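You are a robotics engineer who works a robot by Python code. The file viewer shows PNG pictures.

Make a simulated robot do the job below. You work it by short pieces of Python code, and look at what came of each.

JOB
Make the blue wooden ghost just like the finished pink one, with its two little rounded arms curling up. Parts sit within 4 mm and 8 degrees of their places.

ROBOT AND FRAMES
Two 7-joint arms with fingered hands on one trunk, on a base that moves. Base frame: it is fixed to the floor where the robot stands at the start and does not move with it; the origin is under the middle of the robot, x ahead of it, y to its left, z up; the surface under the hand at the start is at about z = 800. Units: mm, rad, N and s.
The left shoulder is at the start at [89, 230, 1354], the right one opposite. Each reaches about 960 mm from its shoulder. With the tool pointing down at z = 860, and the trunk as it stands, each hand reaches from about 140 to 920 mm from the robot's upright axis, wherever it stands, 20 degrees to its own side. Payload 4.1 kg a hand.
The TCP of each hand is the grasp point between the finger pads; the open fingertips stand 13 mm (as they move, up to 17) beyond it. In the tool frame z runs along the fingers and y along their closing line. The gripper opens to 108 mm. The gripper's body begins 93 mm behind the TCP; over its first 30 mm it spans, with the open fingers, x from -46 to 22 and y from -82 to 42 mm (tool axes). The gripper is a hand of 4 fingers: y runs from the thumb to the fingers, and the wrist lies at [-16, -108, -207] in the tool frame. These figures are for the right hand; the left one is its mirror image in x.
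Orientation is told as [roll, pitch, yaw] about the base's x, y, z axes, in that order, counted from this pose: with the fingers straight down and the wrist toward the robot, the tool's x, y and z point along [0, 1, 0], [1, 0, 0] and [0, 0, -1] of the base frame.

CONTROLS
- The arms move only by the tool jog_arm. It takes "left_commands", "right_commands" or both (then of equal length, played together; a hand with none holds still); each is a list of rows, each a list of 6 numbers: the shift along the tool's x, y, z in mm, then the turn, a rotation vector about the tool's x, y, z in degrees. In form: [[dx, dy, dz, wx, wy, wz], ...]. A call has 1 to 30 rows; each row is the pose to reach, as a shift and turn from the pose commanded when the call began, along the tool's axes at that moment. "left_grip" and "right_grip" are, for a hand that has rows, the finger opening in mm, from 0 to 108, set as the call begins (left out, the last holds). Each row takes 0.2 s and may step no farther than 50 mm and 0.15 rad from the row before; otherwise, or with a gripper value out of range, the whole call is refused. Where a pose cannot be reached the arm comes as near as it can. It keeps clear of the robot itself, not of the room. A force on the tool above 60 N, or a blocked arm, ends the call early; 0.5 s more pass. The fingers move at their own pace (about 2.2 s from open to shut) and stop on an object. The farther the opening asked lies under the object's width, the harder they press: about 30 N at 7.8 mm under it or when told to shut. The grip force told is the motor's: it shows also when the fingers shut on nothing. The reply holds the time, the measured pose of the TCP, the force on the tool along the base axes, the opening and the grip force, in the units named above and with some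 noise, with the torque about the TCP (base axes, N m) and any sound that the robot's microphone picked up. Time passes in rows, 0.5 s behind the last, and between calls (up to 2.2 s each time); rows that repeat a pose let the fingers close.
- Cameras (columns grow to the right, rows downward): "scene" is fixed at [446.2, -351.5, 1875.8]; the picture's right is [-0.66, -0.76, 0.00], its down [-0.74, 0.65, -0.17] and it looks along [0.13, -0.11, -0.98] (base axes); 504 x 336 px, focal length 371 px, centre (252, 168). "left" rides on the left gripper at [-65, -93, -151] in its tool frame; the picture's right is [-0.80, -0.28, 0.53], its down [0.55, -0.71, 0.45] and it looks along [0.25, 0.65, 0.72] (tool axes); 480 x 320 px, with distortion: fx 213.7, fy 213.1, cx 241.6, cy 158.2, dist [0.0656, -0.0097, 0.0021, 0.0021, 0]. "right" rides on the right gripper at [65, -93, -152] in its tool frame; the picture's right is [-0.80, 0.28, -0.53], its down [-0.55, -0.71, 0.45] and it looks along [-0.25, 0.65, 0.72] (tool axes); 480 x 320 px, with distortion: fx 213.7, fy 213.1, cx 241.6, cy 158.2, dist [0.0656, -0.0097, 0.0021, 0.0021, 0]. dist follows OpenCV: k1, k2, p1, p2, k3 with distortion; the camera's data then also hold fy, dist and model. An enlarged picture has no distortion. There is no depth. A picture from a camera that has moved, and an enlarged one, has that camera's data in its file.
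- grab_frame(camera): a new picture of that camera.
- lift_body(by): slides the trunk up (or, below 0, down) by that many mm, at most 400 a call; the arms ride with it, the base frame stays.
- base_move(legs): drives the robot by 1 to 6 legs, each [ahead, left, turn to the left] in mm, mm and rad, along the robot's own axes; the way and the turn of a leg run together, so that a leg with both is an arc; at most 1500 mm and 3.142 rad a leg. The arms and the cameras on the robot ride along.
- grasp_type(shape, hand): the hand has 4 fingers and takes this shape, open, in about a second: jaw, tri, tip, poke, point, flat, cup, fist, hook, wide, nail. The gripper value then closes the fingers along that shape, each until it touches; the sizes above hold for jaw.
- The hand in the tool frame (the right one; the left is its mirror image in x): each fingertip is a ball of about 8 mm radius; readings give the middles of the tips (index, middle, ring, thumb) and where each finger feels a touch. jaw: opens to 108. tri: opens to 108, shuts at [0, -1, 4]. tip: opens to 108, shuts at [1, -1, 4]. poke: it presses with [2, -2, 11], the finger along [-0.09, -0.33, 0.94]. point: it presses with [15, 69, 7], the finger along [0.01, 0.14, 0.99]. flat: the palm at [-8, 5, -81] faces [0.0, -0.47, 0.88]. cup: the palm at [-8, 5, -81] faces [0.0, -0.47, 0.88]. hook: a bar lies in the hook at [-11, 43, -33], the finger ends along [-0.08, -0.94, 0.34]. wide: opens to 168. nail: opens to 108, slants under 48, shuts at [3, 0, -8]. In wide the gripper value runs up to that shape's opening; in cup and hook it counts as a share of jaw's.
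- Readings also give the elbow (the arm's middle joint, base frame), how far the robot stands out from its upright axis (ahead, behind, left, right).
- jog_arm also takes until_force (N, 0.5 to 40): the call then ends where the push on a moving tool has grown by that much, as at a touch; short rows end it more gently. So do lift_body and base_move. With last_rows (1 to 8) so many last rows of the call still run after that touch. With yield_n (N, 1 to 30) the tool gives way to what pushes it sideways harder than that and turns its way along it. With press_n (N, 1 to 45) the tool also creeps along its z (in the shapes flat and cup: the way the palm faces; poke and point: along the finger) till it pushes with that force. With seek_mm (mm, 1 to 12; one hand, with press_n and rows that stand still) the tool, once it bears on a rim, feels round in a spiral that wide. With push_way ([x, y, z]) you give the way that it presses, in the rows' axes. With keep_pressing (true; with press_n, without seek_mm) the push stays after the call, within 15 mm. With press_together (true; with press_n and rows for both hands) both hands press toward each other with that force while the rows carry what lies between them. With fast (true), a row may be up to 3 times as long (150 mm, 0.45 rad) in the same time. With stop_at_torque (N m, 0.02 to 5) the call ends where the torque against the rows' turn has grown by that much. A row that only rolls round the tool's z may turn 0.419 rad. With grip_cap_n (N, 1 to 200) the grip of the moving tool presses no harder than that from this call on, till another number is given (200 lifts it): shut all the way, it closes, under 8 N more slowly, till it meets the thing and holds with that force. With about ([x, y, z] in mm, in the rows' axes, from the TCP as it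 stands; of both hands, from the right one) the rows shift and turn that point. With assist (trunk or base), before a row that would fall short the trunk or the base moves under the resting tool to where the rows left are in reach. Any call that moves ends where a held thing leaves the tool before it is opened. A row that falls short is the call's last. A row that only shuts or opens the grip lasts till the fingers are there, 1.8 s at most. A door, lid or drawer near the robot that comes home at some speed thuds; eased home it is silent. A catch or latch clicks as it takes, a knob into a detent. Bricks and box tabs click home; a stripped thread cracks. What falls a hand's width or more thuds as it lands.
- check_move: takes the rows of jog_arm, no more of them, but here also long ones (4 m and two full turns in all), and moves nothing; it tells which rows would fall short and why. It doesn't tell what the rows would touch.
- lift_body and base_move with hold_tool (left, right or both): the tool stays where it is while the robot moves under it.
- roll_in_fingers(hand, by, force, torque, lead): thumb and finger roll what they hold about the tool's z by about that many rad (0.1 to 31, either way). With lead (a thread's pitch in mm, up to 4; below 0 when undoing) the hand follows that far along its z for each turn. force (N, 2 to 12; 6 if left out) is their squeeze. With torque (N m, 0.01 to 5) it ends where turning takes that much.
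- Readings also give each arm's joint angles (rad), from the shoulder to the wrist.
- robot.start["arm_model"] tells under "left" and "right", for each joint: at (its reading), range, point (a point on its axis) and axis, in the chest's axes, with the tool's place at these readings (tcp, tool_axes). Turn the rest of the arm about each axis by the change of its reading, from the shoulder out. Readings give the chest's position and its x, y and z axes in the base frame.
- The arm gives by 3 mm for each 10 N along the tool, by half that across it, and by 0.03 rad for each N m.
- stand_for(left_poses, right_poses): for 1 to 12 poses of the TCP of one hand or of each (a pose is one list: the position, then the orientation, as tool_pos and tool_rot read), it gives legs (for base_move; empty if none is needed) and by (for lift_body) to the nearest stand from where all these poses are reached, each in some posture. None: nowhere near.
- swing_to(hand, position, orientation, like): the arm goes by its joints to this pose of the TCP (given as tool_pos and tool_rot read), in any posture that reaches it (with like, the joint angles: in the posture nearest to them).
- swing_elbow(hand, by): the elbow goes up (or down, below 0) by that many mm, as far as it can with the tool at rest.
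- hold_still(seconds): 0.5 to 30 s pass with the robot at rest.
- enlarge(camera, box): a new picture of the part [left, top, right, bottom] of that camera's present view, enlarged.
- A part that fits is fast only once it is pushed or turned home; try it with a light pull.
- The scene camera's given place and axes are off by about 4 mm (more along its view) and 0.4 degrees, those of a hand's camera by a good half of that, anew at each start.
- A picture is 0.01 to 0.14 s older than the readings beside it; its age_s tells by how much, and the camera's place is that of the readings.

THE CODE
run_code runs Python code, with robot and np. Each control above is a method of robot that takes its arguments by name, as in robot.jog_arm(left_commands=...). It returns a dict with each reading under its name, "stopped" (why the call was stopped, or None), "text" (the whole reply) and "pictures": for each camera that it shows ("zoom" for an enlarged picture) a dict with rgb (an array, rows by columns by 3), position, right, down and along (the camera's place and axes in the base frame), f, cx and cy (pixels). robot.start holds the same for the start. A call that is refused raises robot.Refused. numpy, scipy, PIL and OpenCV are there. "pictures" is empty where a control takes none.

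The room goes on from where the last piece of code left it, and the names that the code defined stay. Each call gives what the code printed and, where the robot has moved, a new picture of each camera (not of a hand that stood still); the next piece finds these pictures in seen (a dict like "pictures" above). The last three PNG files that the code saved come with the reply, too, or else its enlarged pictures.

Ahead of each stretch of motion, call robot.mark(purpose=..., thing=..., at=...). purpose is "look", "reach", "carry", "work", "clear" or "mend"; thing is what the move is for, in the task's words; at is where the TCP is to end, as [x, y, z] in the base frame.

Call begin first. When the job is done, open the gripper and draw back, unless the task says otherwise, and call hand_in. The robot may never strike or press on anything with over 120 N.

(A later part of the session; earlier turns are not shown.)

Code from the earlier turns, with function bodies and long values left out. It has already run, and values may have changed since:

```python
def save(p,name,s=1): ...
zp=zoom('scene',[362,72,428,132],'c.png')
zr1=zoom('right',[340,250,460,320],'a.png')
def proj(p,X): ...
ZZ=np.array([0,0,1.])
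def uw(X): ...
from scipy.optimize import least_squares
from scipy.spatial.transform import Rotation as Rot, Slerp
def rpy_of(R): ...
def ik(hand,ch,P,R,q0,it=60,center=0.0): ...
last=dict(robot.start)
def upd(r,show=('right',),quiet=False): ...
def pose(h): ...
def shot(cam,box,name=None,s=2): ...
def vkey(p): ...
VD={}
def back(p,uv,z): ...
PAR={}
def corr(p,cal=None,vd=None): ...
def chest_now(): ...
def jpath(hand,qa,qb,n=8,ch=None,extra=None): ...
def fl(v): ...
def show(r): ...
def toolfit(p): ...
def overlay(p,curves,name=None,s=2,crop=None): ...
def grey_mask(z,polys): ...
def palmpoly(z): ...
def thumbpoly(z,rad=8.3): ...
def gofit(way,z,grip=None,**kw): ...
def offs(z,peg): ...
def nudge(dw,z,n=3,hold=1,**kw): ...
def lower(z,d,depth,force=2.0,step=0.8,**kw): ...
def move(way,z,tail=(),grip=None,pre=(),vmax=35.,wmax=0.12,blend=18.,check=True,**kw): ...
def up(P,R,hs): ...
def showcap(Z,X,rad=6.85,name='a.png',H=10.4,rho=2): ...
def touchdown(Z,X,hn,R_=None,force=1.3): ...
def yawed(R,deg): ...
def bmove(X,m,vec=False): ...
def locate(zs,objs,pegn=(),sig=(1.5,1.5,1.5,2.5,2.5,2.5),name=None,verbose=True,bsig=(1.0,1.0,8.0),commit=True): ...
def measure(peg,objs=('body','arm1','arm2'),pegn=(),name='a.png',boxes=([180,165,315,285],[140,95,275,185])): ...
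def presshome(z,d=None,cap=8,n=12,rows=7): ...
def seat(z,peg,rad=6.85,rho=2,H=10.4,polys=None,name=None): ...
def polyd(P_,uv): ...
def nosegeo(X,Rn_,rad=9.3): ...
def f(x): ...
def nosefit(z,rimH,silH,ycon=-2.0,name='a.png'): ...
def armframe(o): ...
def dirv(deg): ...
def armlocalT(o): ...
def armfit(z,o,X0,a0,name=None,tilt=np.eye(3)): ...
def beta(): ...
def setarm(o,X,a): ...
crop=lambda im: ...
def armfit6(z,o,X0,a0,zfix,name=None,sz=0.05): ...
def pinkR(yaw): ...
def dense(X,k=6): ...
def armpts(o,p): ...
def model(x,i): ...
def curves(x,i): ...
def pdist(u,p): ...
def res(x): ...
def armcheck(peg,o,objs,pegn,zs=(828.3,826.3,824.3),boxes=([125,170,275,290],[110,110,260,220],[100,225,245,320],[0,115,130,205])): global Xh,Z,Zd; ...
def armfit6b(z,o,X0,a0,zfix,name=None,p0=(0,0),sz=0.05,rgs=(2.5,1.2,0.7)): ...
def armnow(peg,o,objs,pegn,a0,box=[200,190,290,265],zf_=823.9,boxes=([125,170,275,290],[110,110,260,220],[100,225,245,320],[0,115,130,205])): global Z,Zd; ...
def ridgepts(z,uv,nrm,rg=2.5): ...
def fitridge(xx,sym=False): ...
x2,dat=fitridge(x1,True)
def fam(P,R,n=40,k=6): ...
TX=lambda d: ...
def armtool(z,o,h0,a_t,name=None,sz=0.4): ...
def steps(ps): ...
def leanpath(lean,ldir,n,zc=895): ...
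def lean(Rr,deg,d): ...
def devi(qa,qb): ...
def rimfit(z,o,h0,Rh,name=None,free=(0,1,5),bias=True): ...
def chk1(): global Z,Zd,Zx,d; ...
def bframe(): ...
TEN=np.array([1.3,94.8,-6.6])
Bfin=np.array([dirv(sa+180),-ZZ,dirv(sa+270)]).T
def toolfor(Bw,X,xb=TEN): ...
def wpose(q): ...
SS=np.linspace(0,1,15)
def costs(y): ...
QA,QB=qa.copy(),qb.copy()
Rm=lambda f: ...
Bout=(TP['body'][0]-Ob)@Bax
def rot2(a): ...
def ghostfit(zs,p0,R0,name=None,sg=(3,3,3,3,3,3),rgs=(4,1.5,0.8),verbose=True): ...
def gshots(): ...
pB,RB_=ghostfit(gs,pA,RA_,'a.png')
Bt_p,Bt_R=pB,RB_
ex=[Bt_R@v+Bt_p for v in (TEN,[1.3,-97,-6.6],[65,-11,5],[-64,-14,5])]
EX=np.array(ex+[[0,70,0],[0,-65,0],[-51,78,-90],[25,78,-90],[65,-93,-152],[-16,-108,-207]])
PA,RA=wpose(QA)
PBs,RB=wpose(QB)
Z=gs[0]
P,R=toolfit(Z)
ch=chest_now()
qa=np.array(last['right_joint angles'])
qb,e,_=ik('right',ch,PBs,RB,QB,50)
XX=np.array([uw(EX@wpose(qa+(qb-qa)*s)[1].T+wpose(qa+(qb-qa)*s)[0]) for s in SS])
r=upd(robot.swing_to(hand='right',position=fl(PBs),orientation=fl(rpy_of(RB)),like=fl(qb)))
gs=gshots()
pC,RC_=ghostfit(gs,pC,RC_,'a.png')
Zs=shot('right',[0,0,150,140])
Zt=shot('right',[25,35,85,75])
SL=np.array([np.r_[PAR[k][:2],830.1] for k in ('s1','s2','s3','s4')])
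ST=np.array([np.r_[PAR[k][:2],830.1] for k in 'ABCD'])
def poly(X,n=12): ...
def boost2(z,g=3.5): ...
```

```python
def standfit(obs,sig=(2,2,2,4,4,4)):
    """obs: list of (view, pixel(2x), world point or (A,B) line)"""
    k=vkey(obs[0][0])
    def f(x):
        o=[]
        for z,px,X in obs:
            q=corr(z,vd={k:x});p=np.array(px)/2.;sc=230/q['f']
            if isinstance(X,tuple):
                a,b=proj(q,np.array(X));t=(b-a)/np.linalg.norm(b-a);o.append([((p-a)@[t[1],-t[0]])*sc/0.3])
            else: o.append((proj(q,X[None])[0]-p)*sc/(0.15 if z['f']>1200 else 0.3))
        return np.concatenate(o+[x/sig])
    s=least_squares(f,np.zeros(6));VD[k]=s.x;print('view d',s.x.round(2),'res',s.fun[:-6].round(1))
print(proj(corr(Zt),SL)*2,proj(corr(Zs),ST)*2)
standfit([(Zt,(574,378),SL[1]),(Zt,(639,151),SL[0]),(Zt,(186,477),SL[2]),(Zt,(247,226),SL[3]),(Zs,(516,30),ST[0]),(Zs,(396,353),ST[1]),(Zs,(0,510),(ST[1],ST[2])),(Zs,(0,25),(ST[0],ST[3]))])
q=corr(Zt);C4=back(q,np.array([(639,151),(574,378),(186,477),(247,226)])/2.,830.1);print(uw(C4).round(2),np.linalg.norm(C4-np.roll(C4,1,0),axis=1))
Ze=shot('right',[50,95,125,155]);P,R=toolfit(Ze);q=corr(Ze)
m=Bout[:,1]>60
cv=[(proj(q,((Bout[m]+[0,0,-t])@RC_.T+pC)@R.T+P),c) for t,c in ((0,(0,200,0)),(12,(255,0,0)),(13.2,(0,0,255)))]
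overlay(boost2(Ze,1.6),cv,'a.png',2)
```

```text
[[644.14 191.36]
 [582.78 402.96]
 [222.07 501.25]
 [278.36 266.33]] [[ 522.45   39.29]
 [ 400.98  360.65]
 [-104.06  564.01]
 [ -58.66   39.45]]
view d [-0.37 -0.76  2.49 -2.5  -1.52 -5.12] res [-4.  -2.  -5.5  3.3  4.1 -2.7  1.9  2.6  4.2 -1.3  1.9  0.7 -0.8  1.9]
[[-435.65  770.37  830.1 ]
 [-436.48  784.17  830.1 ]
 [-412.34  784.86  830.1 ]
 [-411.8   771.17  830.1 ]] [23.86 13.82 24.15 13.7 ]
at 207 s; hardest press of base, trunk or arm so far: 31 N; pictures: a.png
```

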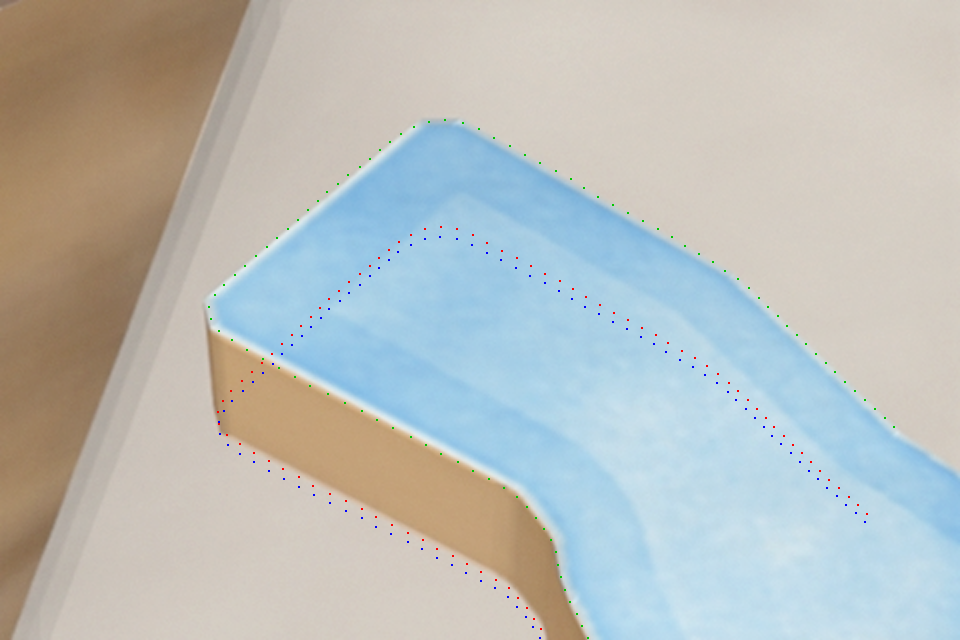

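```python
SL=C4.copy();Sc=SL.mean(0);TEN=np.array([1.3,94.8,-6.0]);Bt_p,Bt_R=pC,RC_
Pf,Rf=toolfor(Bfin,Sc,TEN);Z=Zs;P,R=toolfit(Z);print(uw(P),uw(Pf))
r=move([(Pf+[0,0,24],Rf),(Pf+[0,0,13],Rf)],Z,tail=up(Pf,Rf,[10,8.5,8]),vmax=14.,wmax=0.07,blend=8.)
print(r['right_fingertips'],r.get('right_touch'))
gs=gshots();pC,RC_=ghostfit(gs,pC,RC_)
Zs=shot('right',[0,20,180,200]);Zt=shot('right',[35,85,125,150])
overlay(boost2(Zs,2),[proj(corr(Zs),poly(SL,5)),proj(corr(Zs),poly(ST,25))],'a.png',2);overlay(boost2(Zt,2),[proj(corr(Zt),poly(SL,8))],'b.png',2)
zs_=shot('scene',[160,100,220,150],'c.png')
```

```text
[-383.99  771.14 1007.4 ] [-424.05  771.65  964.87]
t 210.0 stopped: None
  right uwz [-422.73  770.42  971.5 ] rp [-89.21  -3.15] psi 92.6 F [ 1.13 -0.29 -0.5 ] M [-0.01 -0.02 -0.03] w 73.3 gf 12.2
   q [ 1.09  0.33 -1.64  1.54 -0.47 -1.66  0.44] elb [ -47.  773. 1065.]
  extra {'right_touch': [[8.6, 40.7, 4.8], [-8.4, 39.1, 4.3], None, [-4.3, -39.1, 2.5]], "right joints allow a turn about the tool's z of": [1.745, -1.571], 'hardest press of base, trunk or arm so far': '31 N', 'stops so far': 2}
   cam-tool uwz [-421.24  770.55  971.64] rp [-89.23  -3.06] psi 92.67 tips [9.8, 44.4, 4.8] [-4.3, -44.1, 2.8]
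[[9.8, 44.4, 4.8], [-9.1, 43.3, 3.9], [-26.6, -4.6, -70.4], [-4.3, -44.1, 2.8]] [[8.6, 40.7, 4.8], [-8.4, 39.1, 4.3], None, [-4.3, -39.1, 2.5]]
ghostfit n 950 med px 0.16 shift [-0.41 -0.02 -0.11] rot [-1.91  0.24  0.2 ] tenon in tool [134.38  -8.43  10.64]
at 210 s; hardest press of base, trunk or arm so far: 31 N; pictures: scene, right, a.png, b.png, c.png
```

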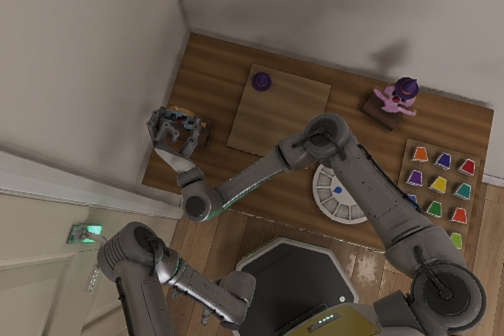

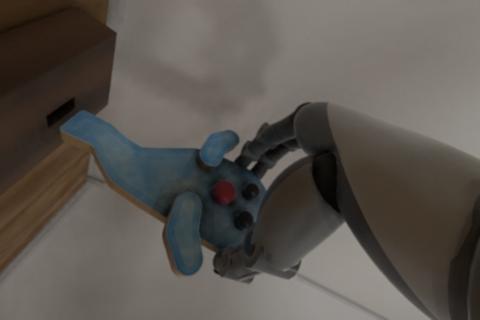

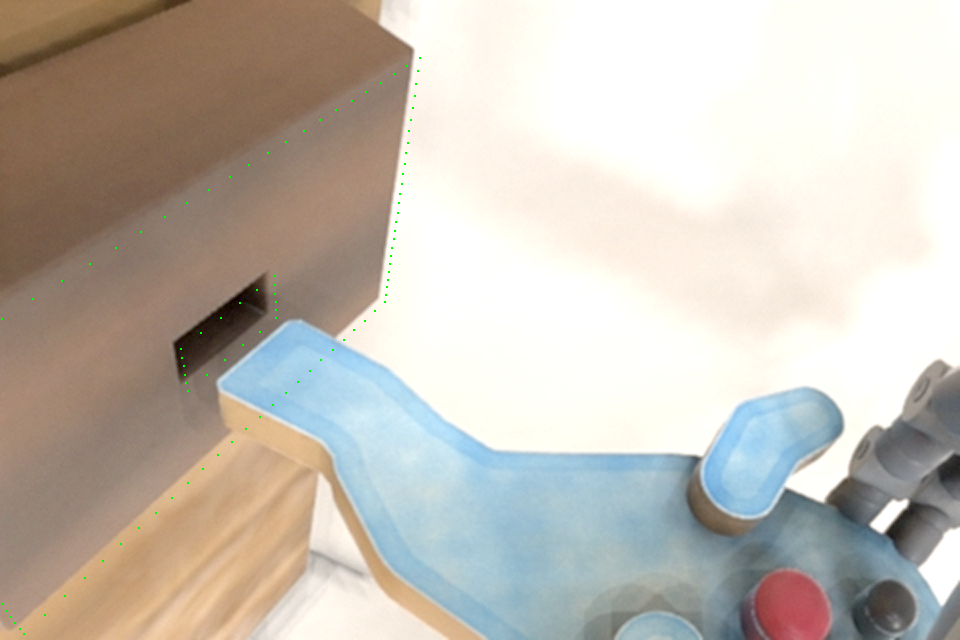

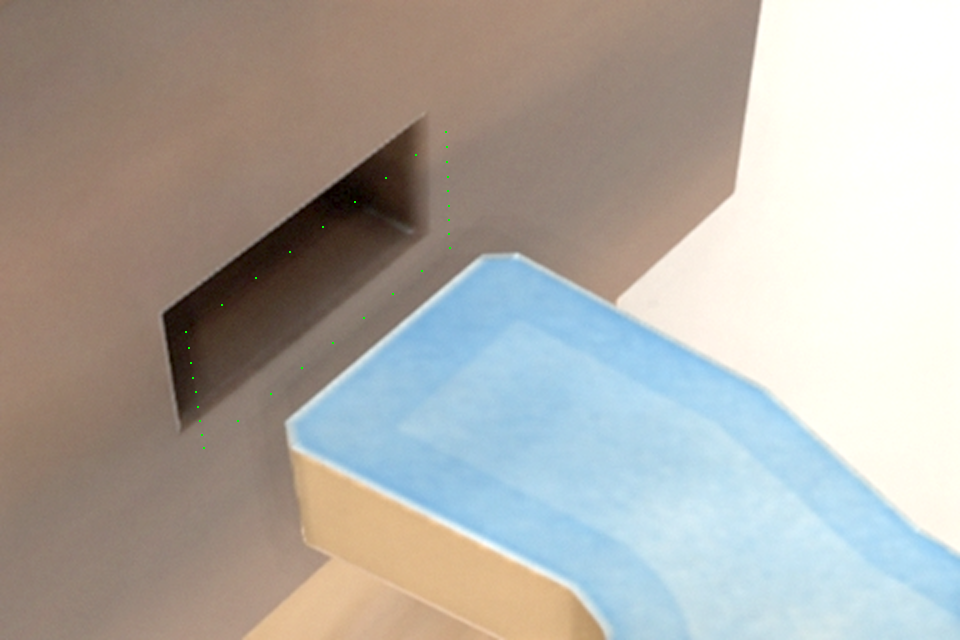

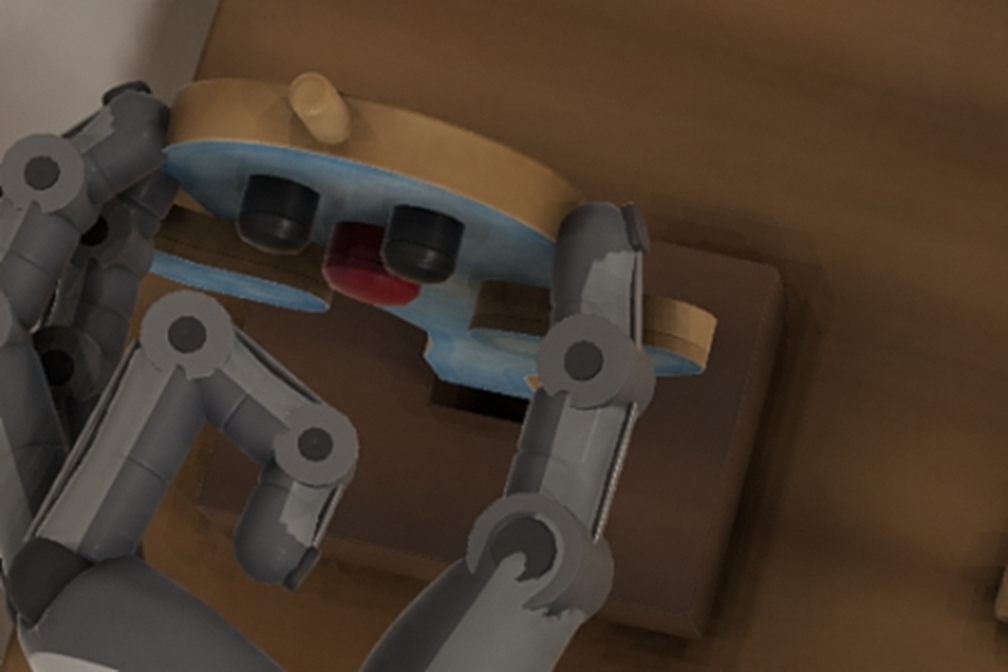

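```python
standfit([(Zt,(430,234),SL[1]),(Zt,(427,113),SL[0]),(Zt,(180,433),SL[2]),(Zt,(161,314),SL[3]),(Zs,(413,48),ST[0]),(Zs,(379,297),ST[1]),(Zs,(20,628),(ST[1],ST[2]))])
pC,RC_=ghostfit(gs+[Zt],pC,RC_)
def tenon(z):
    P,R=toolfit(z);X=P+R@(RC_@TEN+pC);Bw=R@RC_;e=np.degrees(Rot.from_matrix(Bfin.T@Bw).as_rotvec())
    print('tenon - slot',uw(X-Sc),'pitch,yaw,roll err',e.round(2));return X,Bw
X,Bw=tenon(Zt)
Zq=shot('scene',[178,118,202,136]);locate([],[]) if False else None
q=corr(Zq);P,R=toolfit(Zt);m=Bout[:,1]>55
overlay(boost2(Zq,2),[proj(q,poly(SL,12)),(proj(q,(Bout[m]@RC_.T+pC)@R.T+P),(255,0,0))],'a.png',2)
```

```text
view d [-0.19  0.85  1.57 -2.61  1.29  3.65] res [ 0.  -0.9 -0.8  0.   0.5  0.3 -0.   0.4  0.3  0.4  0.5  0.2  0.5]
ghostfit n 1032 med px 0.17 shift [-0.04  0.    0.06] rot [-0.03  0.05 -0.02] tenon in tool [134.39  -8.41  10.65]
tenon - slot [3.   3.39 7.75] pitch,yaw,roll err [-1.12 -0.15 -0.04]
at 210 s; hardest press of base, trunk or arm so far: 31 N; pictures: a.png
```

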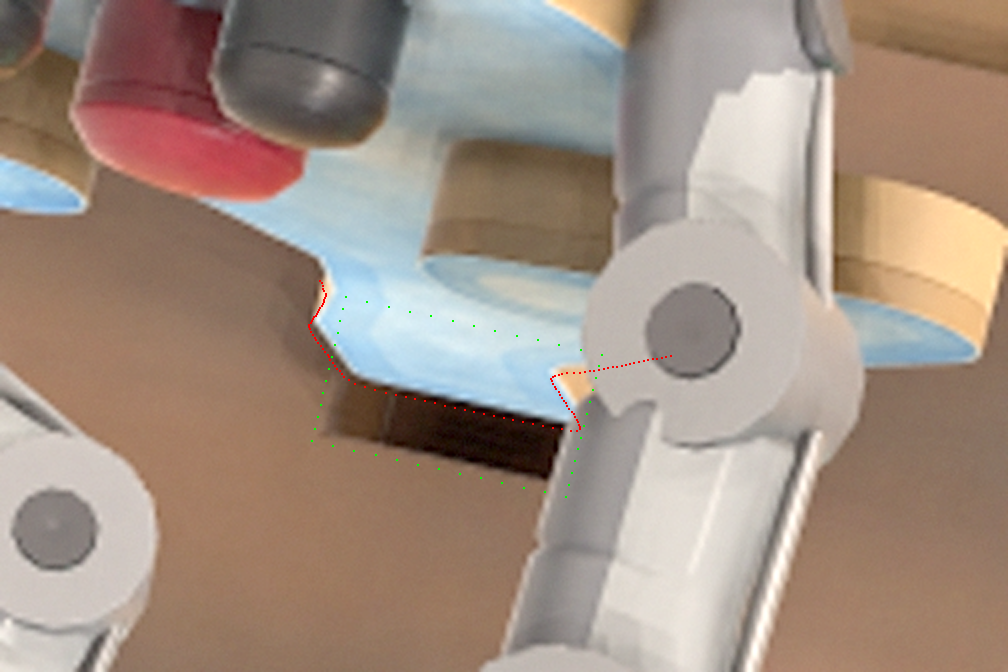

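```python
Bt_p,Bt_R=pC,RC_;Pf,Rf=toolfor(Bfin,Sc,TEN);Z=Zt;P,R=toolfit(Z);print(uw(P),uw(Pf))
Rm=lambda f:Slerp([0,1],Rot.from_matrix(np.array([R,Rf])))(f).as_matrix();E=Pf+[0,0,4.5]
pre=[(P+(E-P)*f,Rm(f)) for f in (0.35,0.75,1.0)]+up(Pf,Rf,[3.5,2.5,1.5,0.6,-0.3,-1.2,-2.2,-3.5,-6,-9,-12,-15,-17.5,-19.5,-21,-22,-23])
r=move([],Z,pre=pre,check=False,until_force=2.5);print(r['right_fingertips'],r.get('right_touch'))
gs=gshots();pC,RC_=ghostfit(gs,pC,RC_)
Zs=shot('right',[0,20,180,200]);Zt=shot('right',[35,85,125,150])
overlay(boost2(Zs,2),[proj(corr(Zs),poly(SL,5)),proj(corr(Zs),poly(ST,25))],'a.png',2);overlay(boost2(Zt,2),[proj(corr(Zt),poly(SL,8))],'b.png',2)
Zq=shot('scene',[178,118,202,136]);save(boost2(Zq,2),'c.png',2);tenon(Zt);
```

```text
[-421.27  772.26  972.64] [-424.48  771.52  965.03]
t 214.7 stopped: stopped in row 20 (right hand): the force on the tool changed by as much as was asked; the commanded pose now lies on the row's line, as far along as the tool got
  right uwz [-424.48  768.59  943.3 ] rp [-88.35  -2.86] psi 92.3 F [-0.56 -0.1   1.9 ] M [-0.02  0.04 -0.01] w 73.4 gf 11.8
   q [ 1.06  0.3  -1.66  1.48 -0.48 -1.63  0.48] elb [ -48.  762. 1053.]
  extra {'right_touch': [[9.5, 39.6, 4.3], [-7.9, 39.7, 4.6], None, [-3.9, -39.2, 3.0]], "right joints allow a turn about the tool's z of": [1.571, -2.443], 'hardest press of base, trunk or arm so far': '31 N', 'stops so far': 2, 'stopped in row 20 (right hand)': "the force on the tool changed by as much as was asked; the commanded pose now lies on the row's line, as far along as the tool got"}
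   cam-tool uwz [-424.04  768.92  944.66] rp [-88.4   -2.77] psi 92.31 tips [9.8, 44.4, 4.8] [-4.3, -44.1, 2.8]
[[9.8, 44.4, 4.8], [-9.1, 43.3, 3.9], [-26.6, -4.6, -70.4], [-4.3, -44.1, 2.8]] [[9.5, 39.6, 4.3], [-7.9, 39.7, 4.6], None, [-3.9, -39.2, 3.0]]
ghostfit n 803 med px 0.16 shift [ 0.16 -0.25 -0.31] rot [ 0.09 -0.16 -0.19] tenon in tool [134.17  -7.77  10.74]
tenon - slot [  1.02  -1.7  -20.07] pitch,yaw,roll err [-0.25 -0.03  0.33]
at 215 s; hardest press of base, trunk or arm so far: 31 N; pictures: scene, right, a.png, b.png, c.png
```

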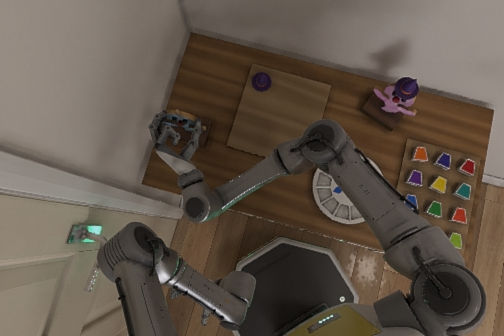

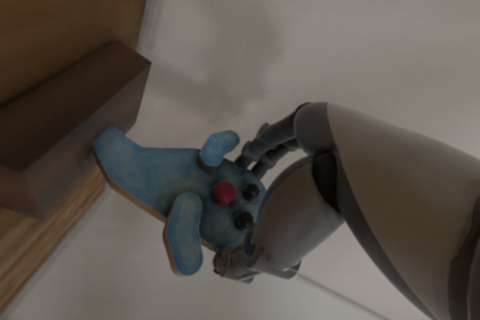

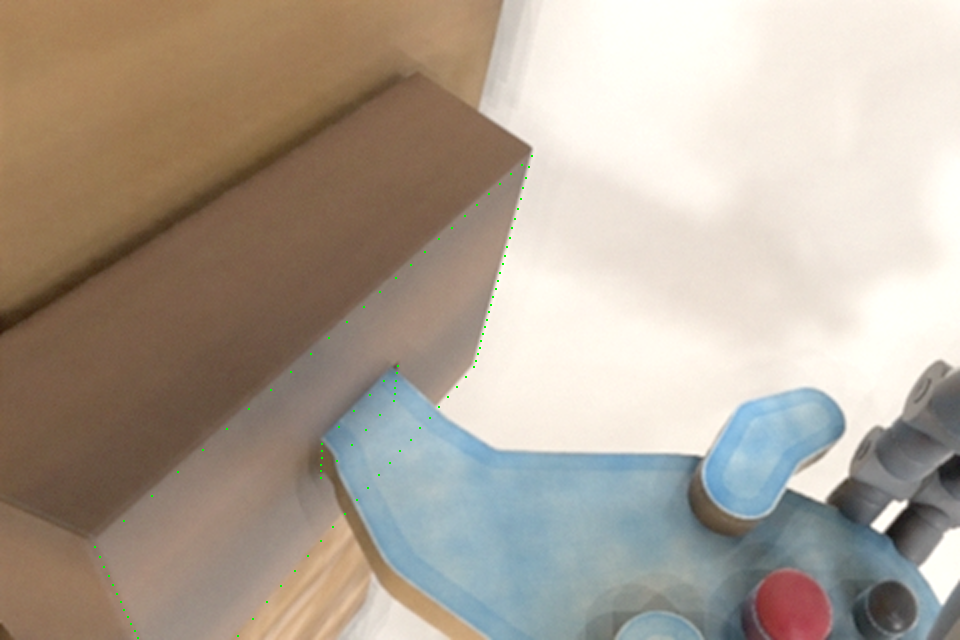

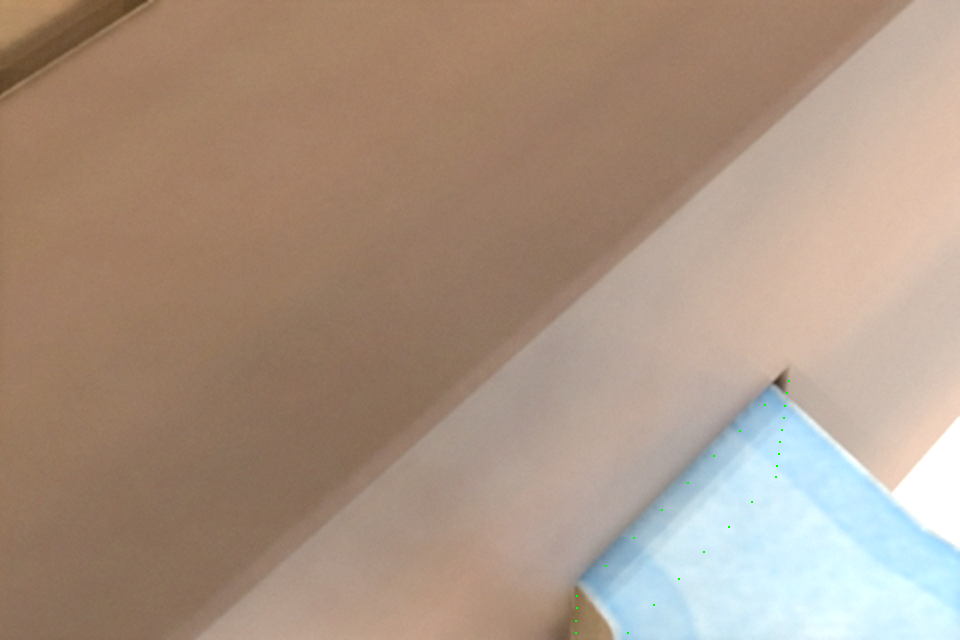

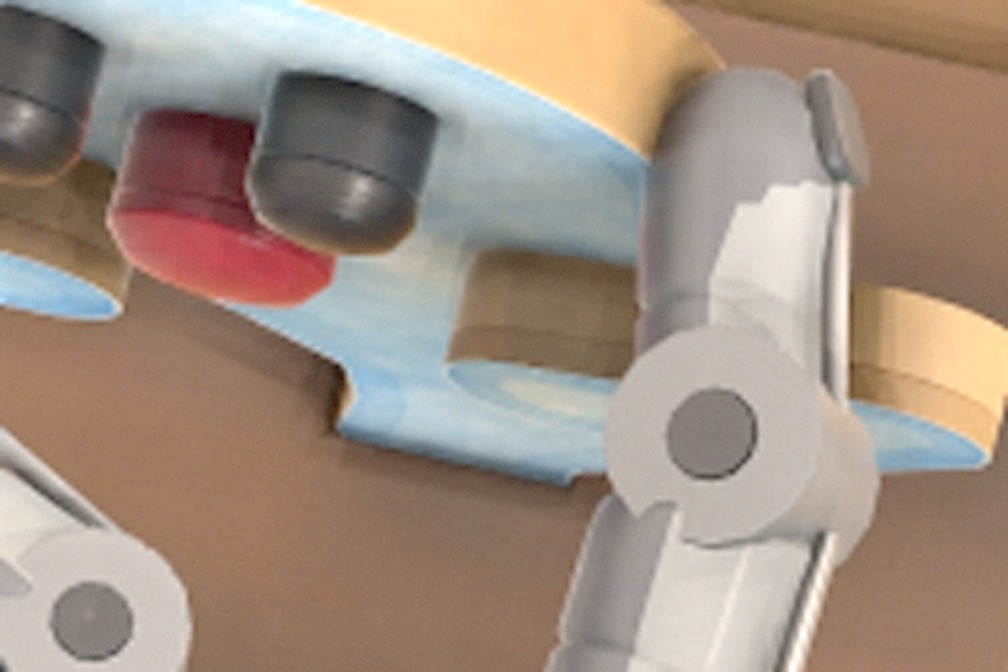

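```python
P,R=pose('right');robot.mark(purpose='work',thing='blue ghost body',at=fl(P-[0,0,1]))
r=upd(robot.jog_arm(right_commands=[[0,0,0,0,0,0]]*6,press_n=9,push_way=fl(R.T@-ZZ)));show(r);print(r['right_fingertips'],r.get('right_touch'))
gs=gshots();pC,RC_=ghostfit(gs,pC,RC_,'a.png');tenon(gs[0]);
Zt=shot('right',[70,105,145,165]);save(boost2(Zt,2),'b.png',2)
```

```text
t 216.4 stopped: None
  right uwz [-422.13  768.3   941.9 ] rp [-88.58  -2.98] psi 92.3 F [ 1.09 -1.6   7.4 ] M [ 0.05  0.07 -0.02] w 72.4 gf 12.0
   q [ 1.06  0.3  -1.66  1.47 -0.48 -1.63  0.48] elb [ -48.  761. 1051.]
  extra {'left_mean force': [0.21, -0.38, 0.06], 'right_mean force': [0.17, 0.04, 6.39], 'right_touch': [[8.9, 39.6, 4.7], [-8.1, 38.5, 3.7], None, [-4.1, -38.5, 2.9]], "right joints allow a turn about the tool's z of": [1.571, -2.443], 'hardest press of base, trunk or arm so far': '31 N', 'stops so far': 2}
   cam-tool uwz [-424.43  767.93  943.85] rp [-88.6   -2.92] psi 92.27 tips [9.8, 44.4, 4.8] [-4.3, -44.1, 2.8]
[[9.8, 44.4, 4.8], [-9.1, 43.3, 3.9], [-26.6, -4.6, -70.4], [-4.3, -44.1, 2.8]] [[8.9, 39.6, 4.7], [-8.1, 38.5, 3.7], None, [-4.1, -38.5, 2.9]]
ghostfit n 797 med px 0.15 shift [-0.   -0.7   0.17] rot [-0.07  0.14  0.14] tenon in tool [133.44  -8.07  10.71]
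tenon - slot [  0.6   -2.22 -20.16] pitch,yaw,roll err [-0.52  0.17  0.31]
at 216 s; hardest press of base, trunk or arm so far: 31 N; pictures: scene, a.png, b.png
```

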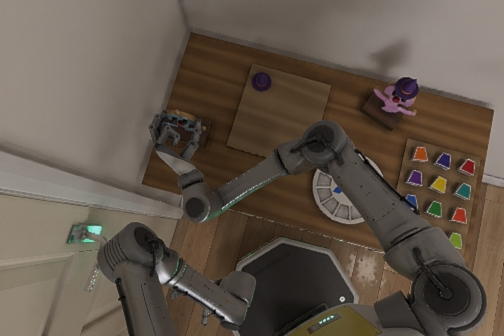

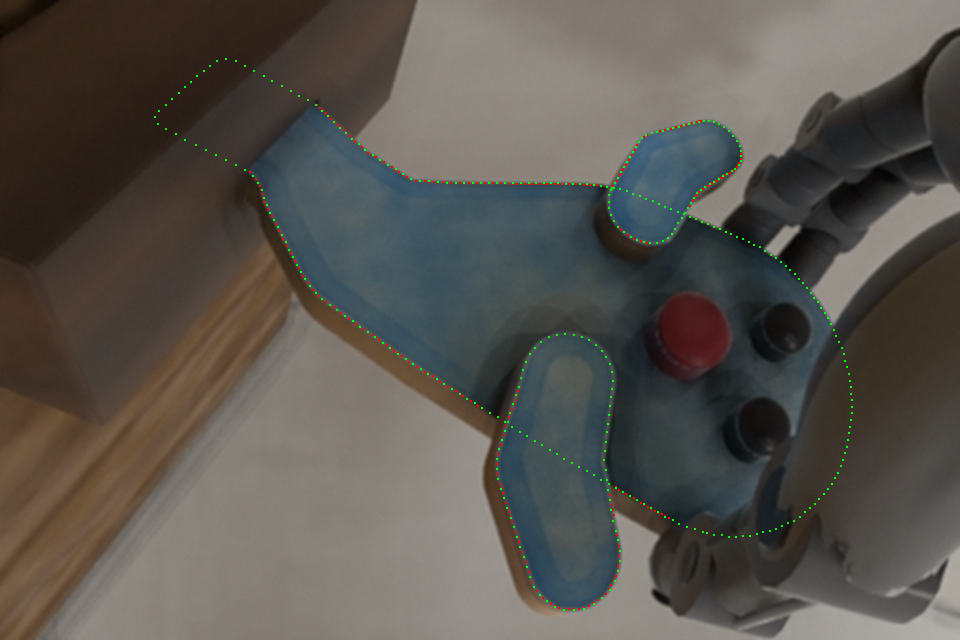

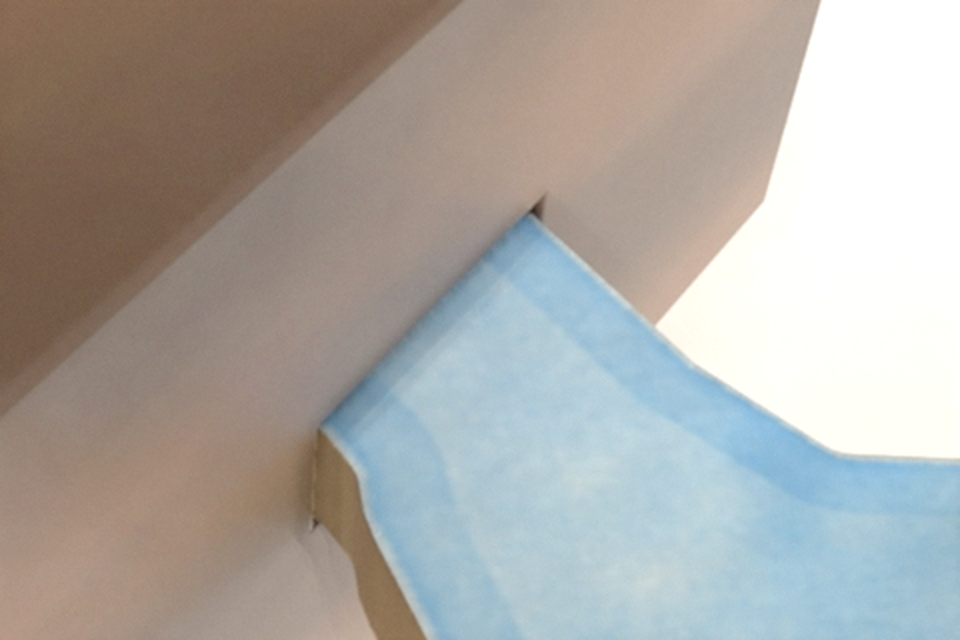

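```python
def onface(q,px,p,Rw):
    a=back(q,np.array(px)/2.,0.);o=q['position'];d=a-o;t=((p-o)@Rw[:,2])/(d@Rw[:,2]);return ((o+d*t[:,None]-p)@Rw).round(1)
VW={'zp':zp,'zr1':zr1}
m_=model(x2,1);p_=m_(np.zeros((1,3)))[0];Rw_=(m_(np.eye(3))-p_).T
print('pink',onface(corr(zr1),[(133,436),(148,533)],p_,Rw_).tolist())
m_=model(x2,0);p_=m_(np.zeros((1,3)))[0];Rw_=(m_(np.eye(3))-p_).T
print('pink scene',onface(corr(zp),[(347,403),(417,447)],p_,Rw_).tolist())
P,R=toolfit(Zt);print('blue',onface(corr(Zt),[(530,213),(322,428)],P+R@pC,R@RC_).tolist())
P,R=pose('right')
r=upd(robot.jog_arm(right_commands=[[0,0,0,0,0,0]]*6,press_n=15,push_way=fl(R.T@-ZZ),right_grip=0.0,grip_cap_n=16));show(r);print(r['right_fingertips'],r.get('right_touch'))
gs=gshots();pC,RC_=ghostfit(gs,pC,RC_);tenon(gs[0]);
Zt=shot('right',[70,105,145,165]);save(boost2(Zt,2),'b.png',2)
```

```text
pink [[12.4, 75.4, 0.0], [-9.9, 76.3, -0.0]]
pink scene [[12.2, 76.3, 0.0], [-9.2, 75.8, 0.0]]
blue [[12.4, 74.8, 0.0], [-9.5, 74.9, 0.0]]
t 218.1 stopped: None
  right uwz [-422.79  768.4   941.8 ] rp [-88.69  -2.98] psi 92.3 F [-0.92 -0.46 13.7 ] M [0.06 0.03 0.  ] w 71.4 gf 15.9
   q [ 1.05  0.29 -1.66  1.46 -0.48 -1.63  0.48] elb [ -47.  761. 1048.]
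  extra {'left_mean force': [0.04, 0.07, 0.16], 'right_mean force': [-0.34, -0.04, 12.34], 'right_touch': [[8.6, 39.1, 5.0], [-8.5, 39.2, 4.0], None, [-4.5, -39.0, 3.8]], "right joints allow a turn about the tool's z of": [1.571, -2.443], 'hardest press of base, trunk or arm so far': '31 N', 'stops so far': 2}
   cam-tool uwz [-423.55  768.76  943.25] rp [-88.71  -3.  ] psi 92.27 tips [9.8, 44.4, 4.8] [-4.3, -44.1, 2.8]
[[9.8, 44.4, 4.8], [-9.9, 42.9, 4.3], [-26.6, -4.6, -70.4], [-4.3, -44.1, 2.8]] [[8.6, 39.1, 5.0], [-8.5, 39.2, 4.0], None, [-4.5, -39.0, 3.8]]
ghostfit n 779 med px 0.15 shift [ 0.01 -0.72 -0.03] rot [ 0.04 -0.03 -0.06] tenon in tool [132.74  -7.89  10.63]
tenon - slot [  1.13  -1.23 -20.03] pitch,yaw,roll err [-0.59  0.14  0.17]
at 218 s; hardest press of base, trunk or arm so far: 31 N; pictures: scene, b.png
```

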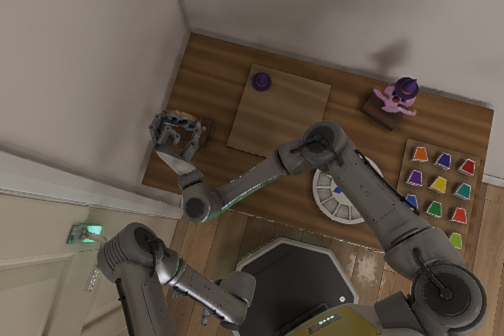

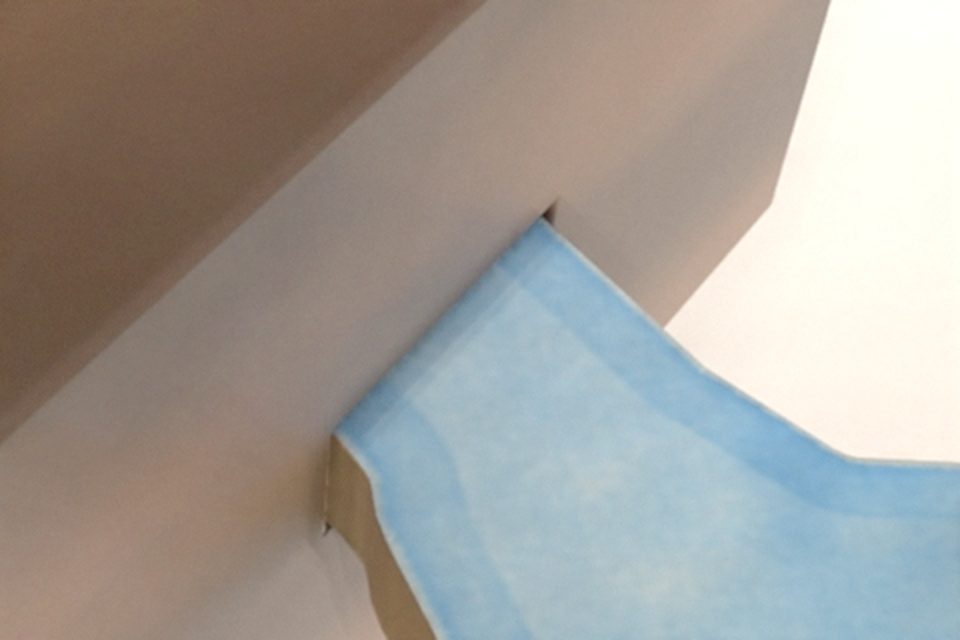

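```python
P,R=pose('right');dn=R.T@ZZ
r=upd(robot.jog_arm(right_commands=[fl(np.r_[dn*h,0,0,0]) for h in (2,4,5.5,5.5,5.5,5.5)],grip_cap_n=12,right_grip=0.0));show(r);print(r['right_fingertips'],r.get('right_touch'))
gs=gshots();pC,RC_=ghostfit(gs,pC,RC_);tenon(gs[0]);
Zt=shot('right',[70,105,145,165]);save(boost2(Zt,2),'b.png',2)
P,R=toolfit(Zt);Zs=shot('right',[0,20,180,200]);overlay(boost2(Zs,2),[proj(corr(Zs),poly(SL,5)),proj(corr(Zs),poly(ST,25))],'a.png',2)
```

```text
t 219.8 stopped: None
  right uwz [-423.32  768.15  942.9 ] rp [-88.46  -2.98] psi 92.3 F [0.26 0.55 2.2 ] M [-0.02  0.05  0.01] w 71.9 gf 12.3
   q [ 1.05  0.3  -1.66  1.47 -0.48 -1.63  0.48] elb [ -46.  761. 1051.]
  extra {'left_mean force': [0.2, 0.21, 0.14], 'right_mean force': [0.15, -0.07, 2.97], 'right_touch': [[9.3, 40.1, 5.1], [-8.5, 38.9, 4.3], None, [-4.1, -38.8, 2.9]], "right joints allow a turn about the tool's z of": [1.571, -2.443], 'hardest press of base, trunk or arm so far': '31 N', 'stops so far': 2}
   cam-tool uwz [-424.3   767.89  942.93] rp [-88.49  -2.79] psi 92.32 tips [9.8, 44.4, 4.8] [-5.7, -45.6, 1.7]
[[9.8, 44.4, 4.8], [-9.1, 44.3, 3.7], [-26.6, -4.6, -70.4], [-5.7, -45.6, 1.7]] [[9.3, 40.1, 5.1], [-8.5, 38.9, 4.3], None, [-4.1, -38.8, 2.9]]
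ghostfit n 796 med px 0.16 shift [0.06 0.89 0.09] rot [-0.28  0.09 -0.09] tenon in tool [133.62  -7.67  11.25]
tenon - slot [  0.6   -2.   -21.25] pitch,yaw,roll err [-0.65  0.16  0.3 ]
at 220 s; hardest press of base, trunk or arm so far: 31 N; pictures: scene, b.png, a.png
```

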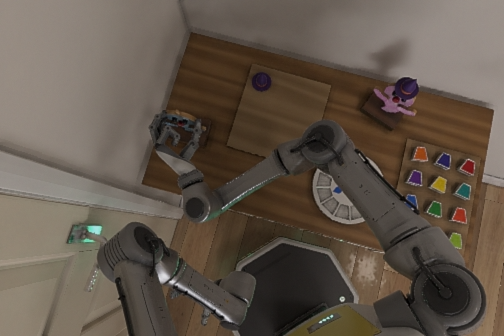

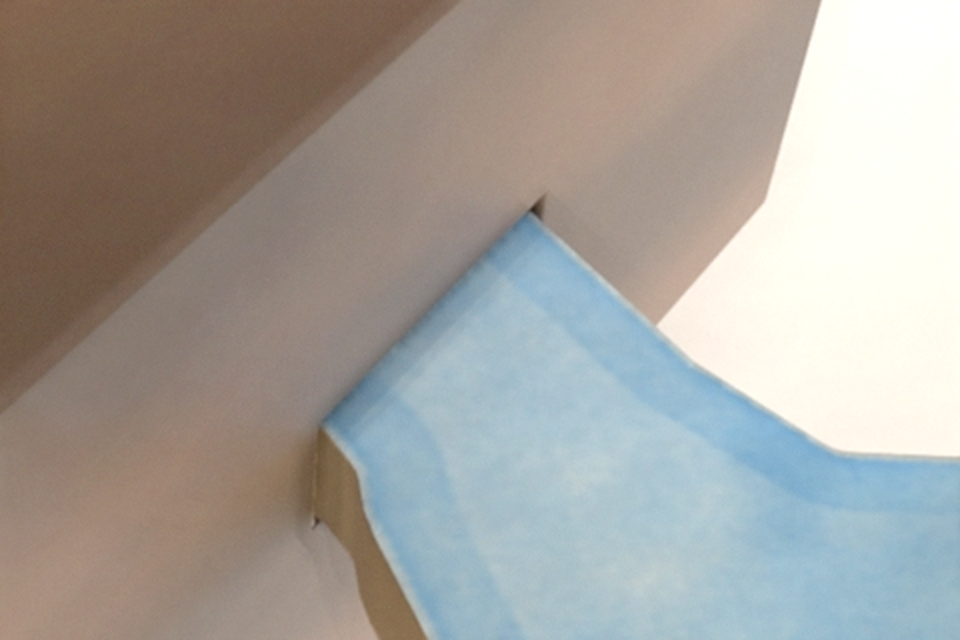

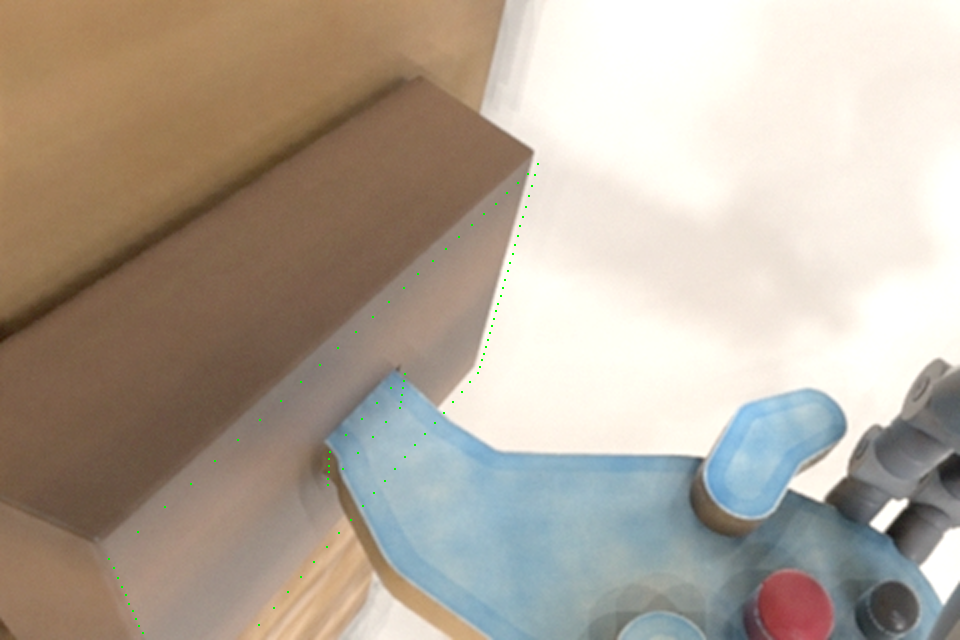

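```python
r=upd(robot.jog_arm(right_commands=[fl(np.r_[dn*h,0,0,0]) for h in (2,4,4,4,4,4)]));show(r);print(r['right_fingertips'],r.get('right_touch'))
gs=gshots();pC,RC_=ghostfit(gs,pC,RC_);tenon(gs[0]);
Zt=shot('right',[70,105,145,165]);save(boost2(Zt,2),'b.png',2)
P,R=toolfit(Zt);Zs=shot('right',[0,20,180,200]);overlay(boost2(Zs,2),[proj(corr(Zs),poly(SL,5)),proj(corr(Zs),poly(ST,25))],'a.png',2)
```

```text
t 221.5 stopped: None
  right uwz [-423.76  770.52  948.1 ] rp [-88.35  -2.81] psi 92.3 F [-0.72  0.37 -0.4 ] M [-0.02  0.05  0.02] w 72.1 gf 12.3
   q [ 1.06  0.3  -1.65  1.48 -0.48 -1.63  0.47] elb [ -46.  764. 1051.]
  extra {'left_mean force': [-0.3, -0.05, -0.07], 'right_mean force': [0.39, 0.22, -0.84], 'right_touch': [[8.9, 40.3, 4.8], [-8.3, 38.5, 3.6], None, [-4.5, -39.0, 3.5]], "right joints allow a turn about the tool's z of": [1.571, -2.443], 'hardest press of base, trunk or arm so far': '31 N', 'stops so far': 2}
   cam-tool uwz [-423.94  769.    946.87] rp [-88.31  -2.74] psi 92.28 tips [10.0, 45.1, 4.3] [-4.8, -45.6, 3.2]
[[10.0, 45.1, 4.3], [-9.1, 44.3, 3.7], [-26.6, -4.6, -70.4], [-4.8, -45.6, 3.2]] [[8.9, 40.3, 4.8], [-8.3, 38.5, 3.6], None, [-4.5, -39.0, 3.5]]
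ghostfit n 837 med px 0.16 shift [-0.04  0.38  0.1 ] rot [ 0.53  0.07 -0.05] tenon in tool [134.06  -7.59   9.89]
tenon - slot [  1.05  -2.67 -17.73] pitch,yaw,roll err [0.06 0.26 0.29]
at 222 s; hardest press of base, trunk or arm so far: 31 N; pictures: scene, right, b.png, a.png
```

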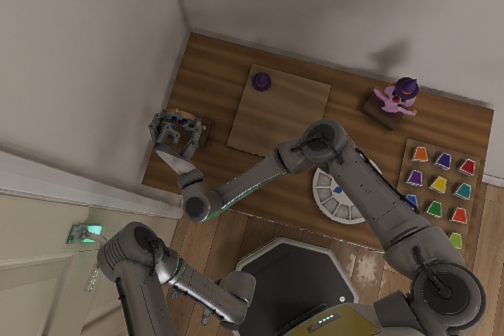

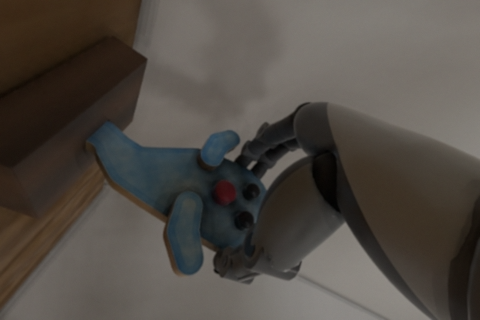

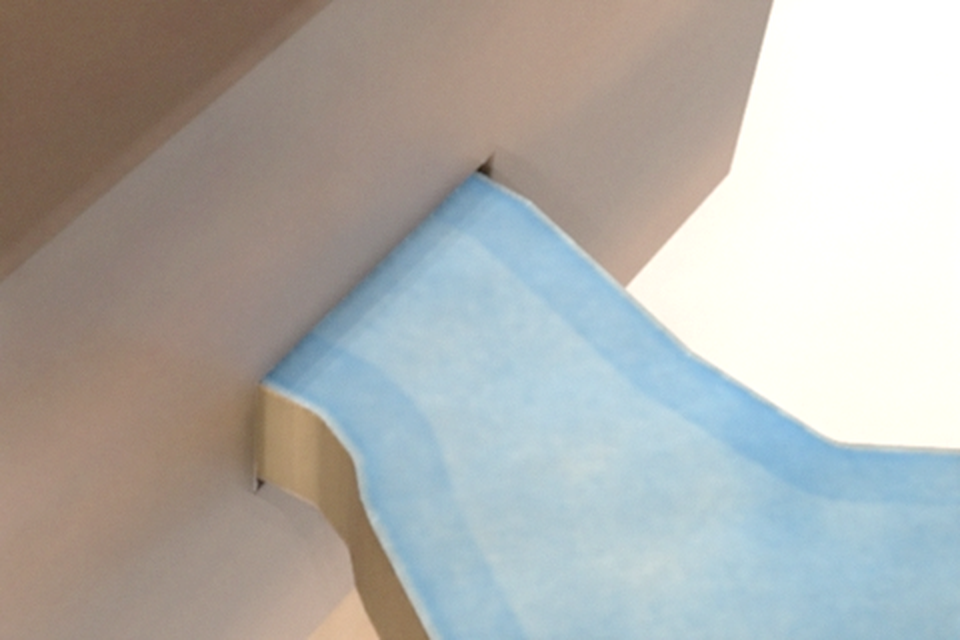

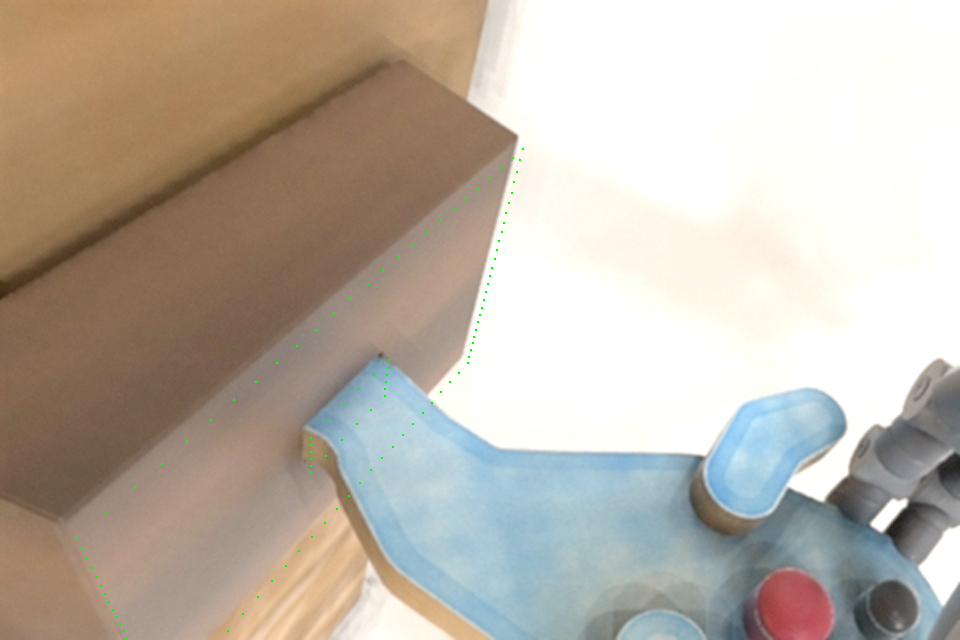

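```python
P,R=pose('right')
r=upd(robot.jog_arm(right_commands=[fl(np.r_[-dn*h,0,0,0]) for h in (2,4,6,8,9,9,9,9,9)],press_n=26,push_way=fl(-dn),right_grip=0.0,grip_cap_n=24));show(r);print(r['right_fingertips'],r.get('right_touch'))
gs=gshots();pC,RC_=ghostfit(gs,pC,RC_);tenon(gs[0]);
Zt=shot('right',[70,105,145,165]);save(boost2(Zt,2),'b.png',2)
```

```text
t 223.8 stopped: None
  right uwz [-424.63  767.84  914.7 ] rp [-88.46  -2.52] psi 92.4 F [0.46 1.02 4.  ] M [-0.01 -0.04  0.04] w 54.3 gf 23.5
   q [ 1.02  0.27 -1.67  1.4  -0.51 -1.6   0.52] elb [ -46.  750. 1037.]
  extra {'left_mean force': [-0.04, 0.11, 0.04], 'right_mean force': [-1.25, 0.01, 6.73], 'right_touch': [[6.1, 35.8, 12.8], [-12.1, 40.8, 13.1], None, [-4.0, -34.5, 2.3]], "right joints allow a turn about the tool's z of": [1.396, -2.443], 'heard': 'pop, pop', 'hardest press of base, trunk or arm so far': '31 N', 'stops so far': 2}
   cam-tool uwz [-424.09  767.68  914.85] rp [-88.54  -2.59] psi 92.46 tips [9.3, 35.2, 3.8] [-3.4, -35.6, 2.9]
[[9.3, 35.2, 3.8], [-7.6, 39.5, 4.4], [-26.6, -4.6, -70.4], [-3.4, -35.6, 2.9]] [[6.1, 35.8, 12.8], [-12.1, 40.8, 13.1], None, [-4.0, -34.5, 2.3]]
ghostfit n 29 med px 0.17 shift [ 4.33  5.38 -0.66] rot [ 0.16 24.68 45.87] tenon in tool [ 94.28 -96.43 -13.65]
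tenon - slot [ 92.66 -22.06 -13.41] pitch,yaw,roll err [-0.05 24.85 46.27]
at 224 s; hardest press of base, trunk or arm so far: 31 N; pictures: scene, right, b.png
```

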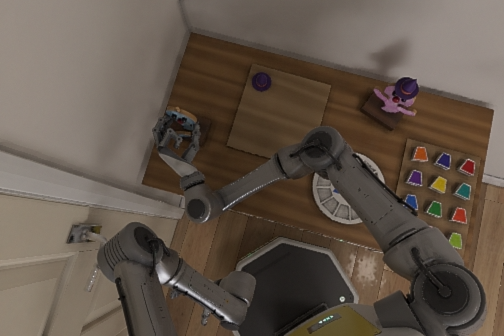

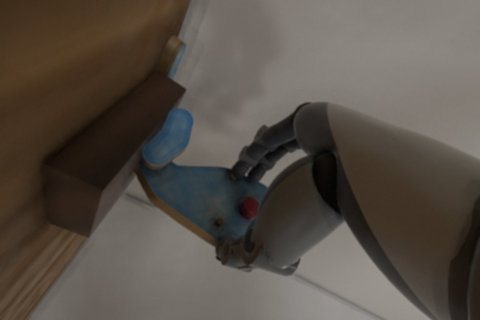

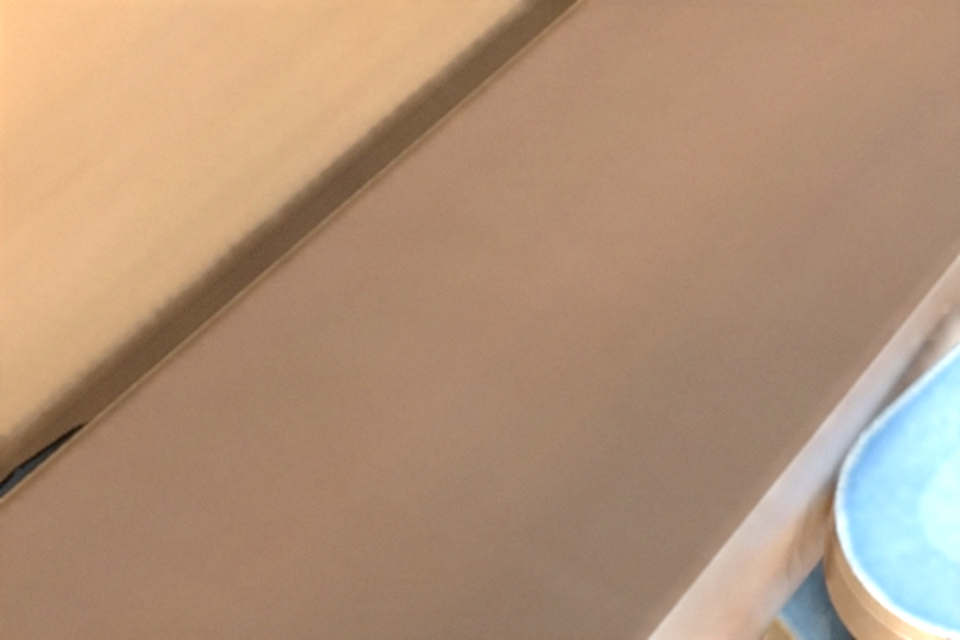

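```python
Zw=shot('right',[20,10,320,290]);save(boost2(Zw,2.2),'a.png',2)
Zq=shot('scene',[140,92,224,162]);save(boost2(Zq,2),'b.png',2)
Zl=shot('left',[0,0,480,320],'c.png')
```

```text
at 224 s; hardest press of base, trunk or arm so far: 31 N; pictures: a.png, b.png, c.png
```

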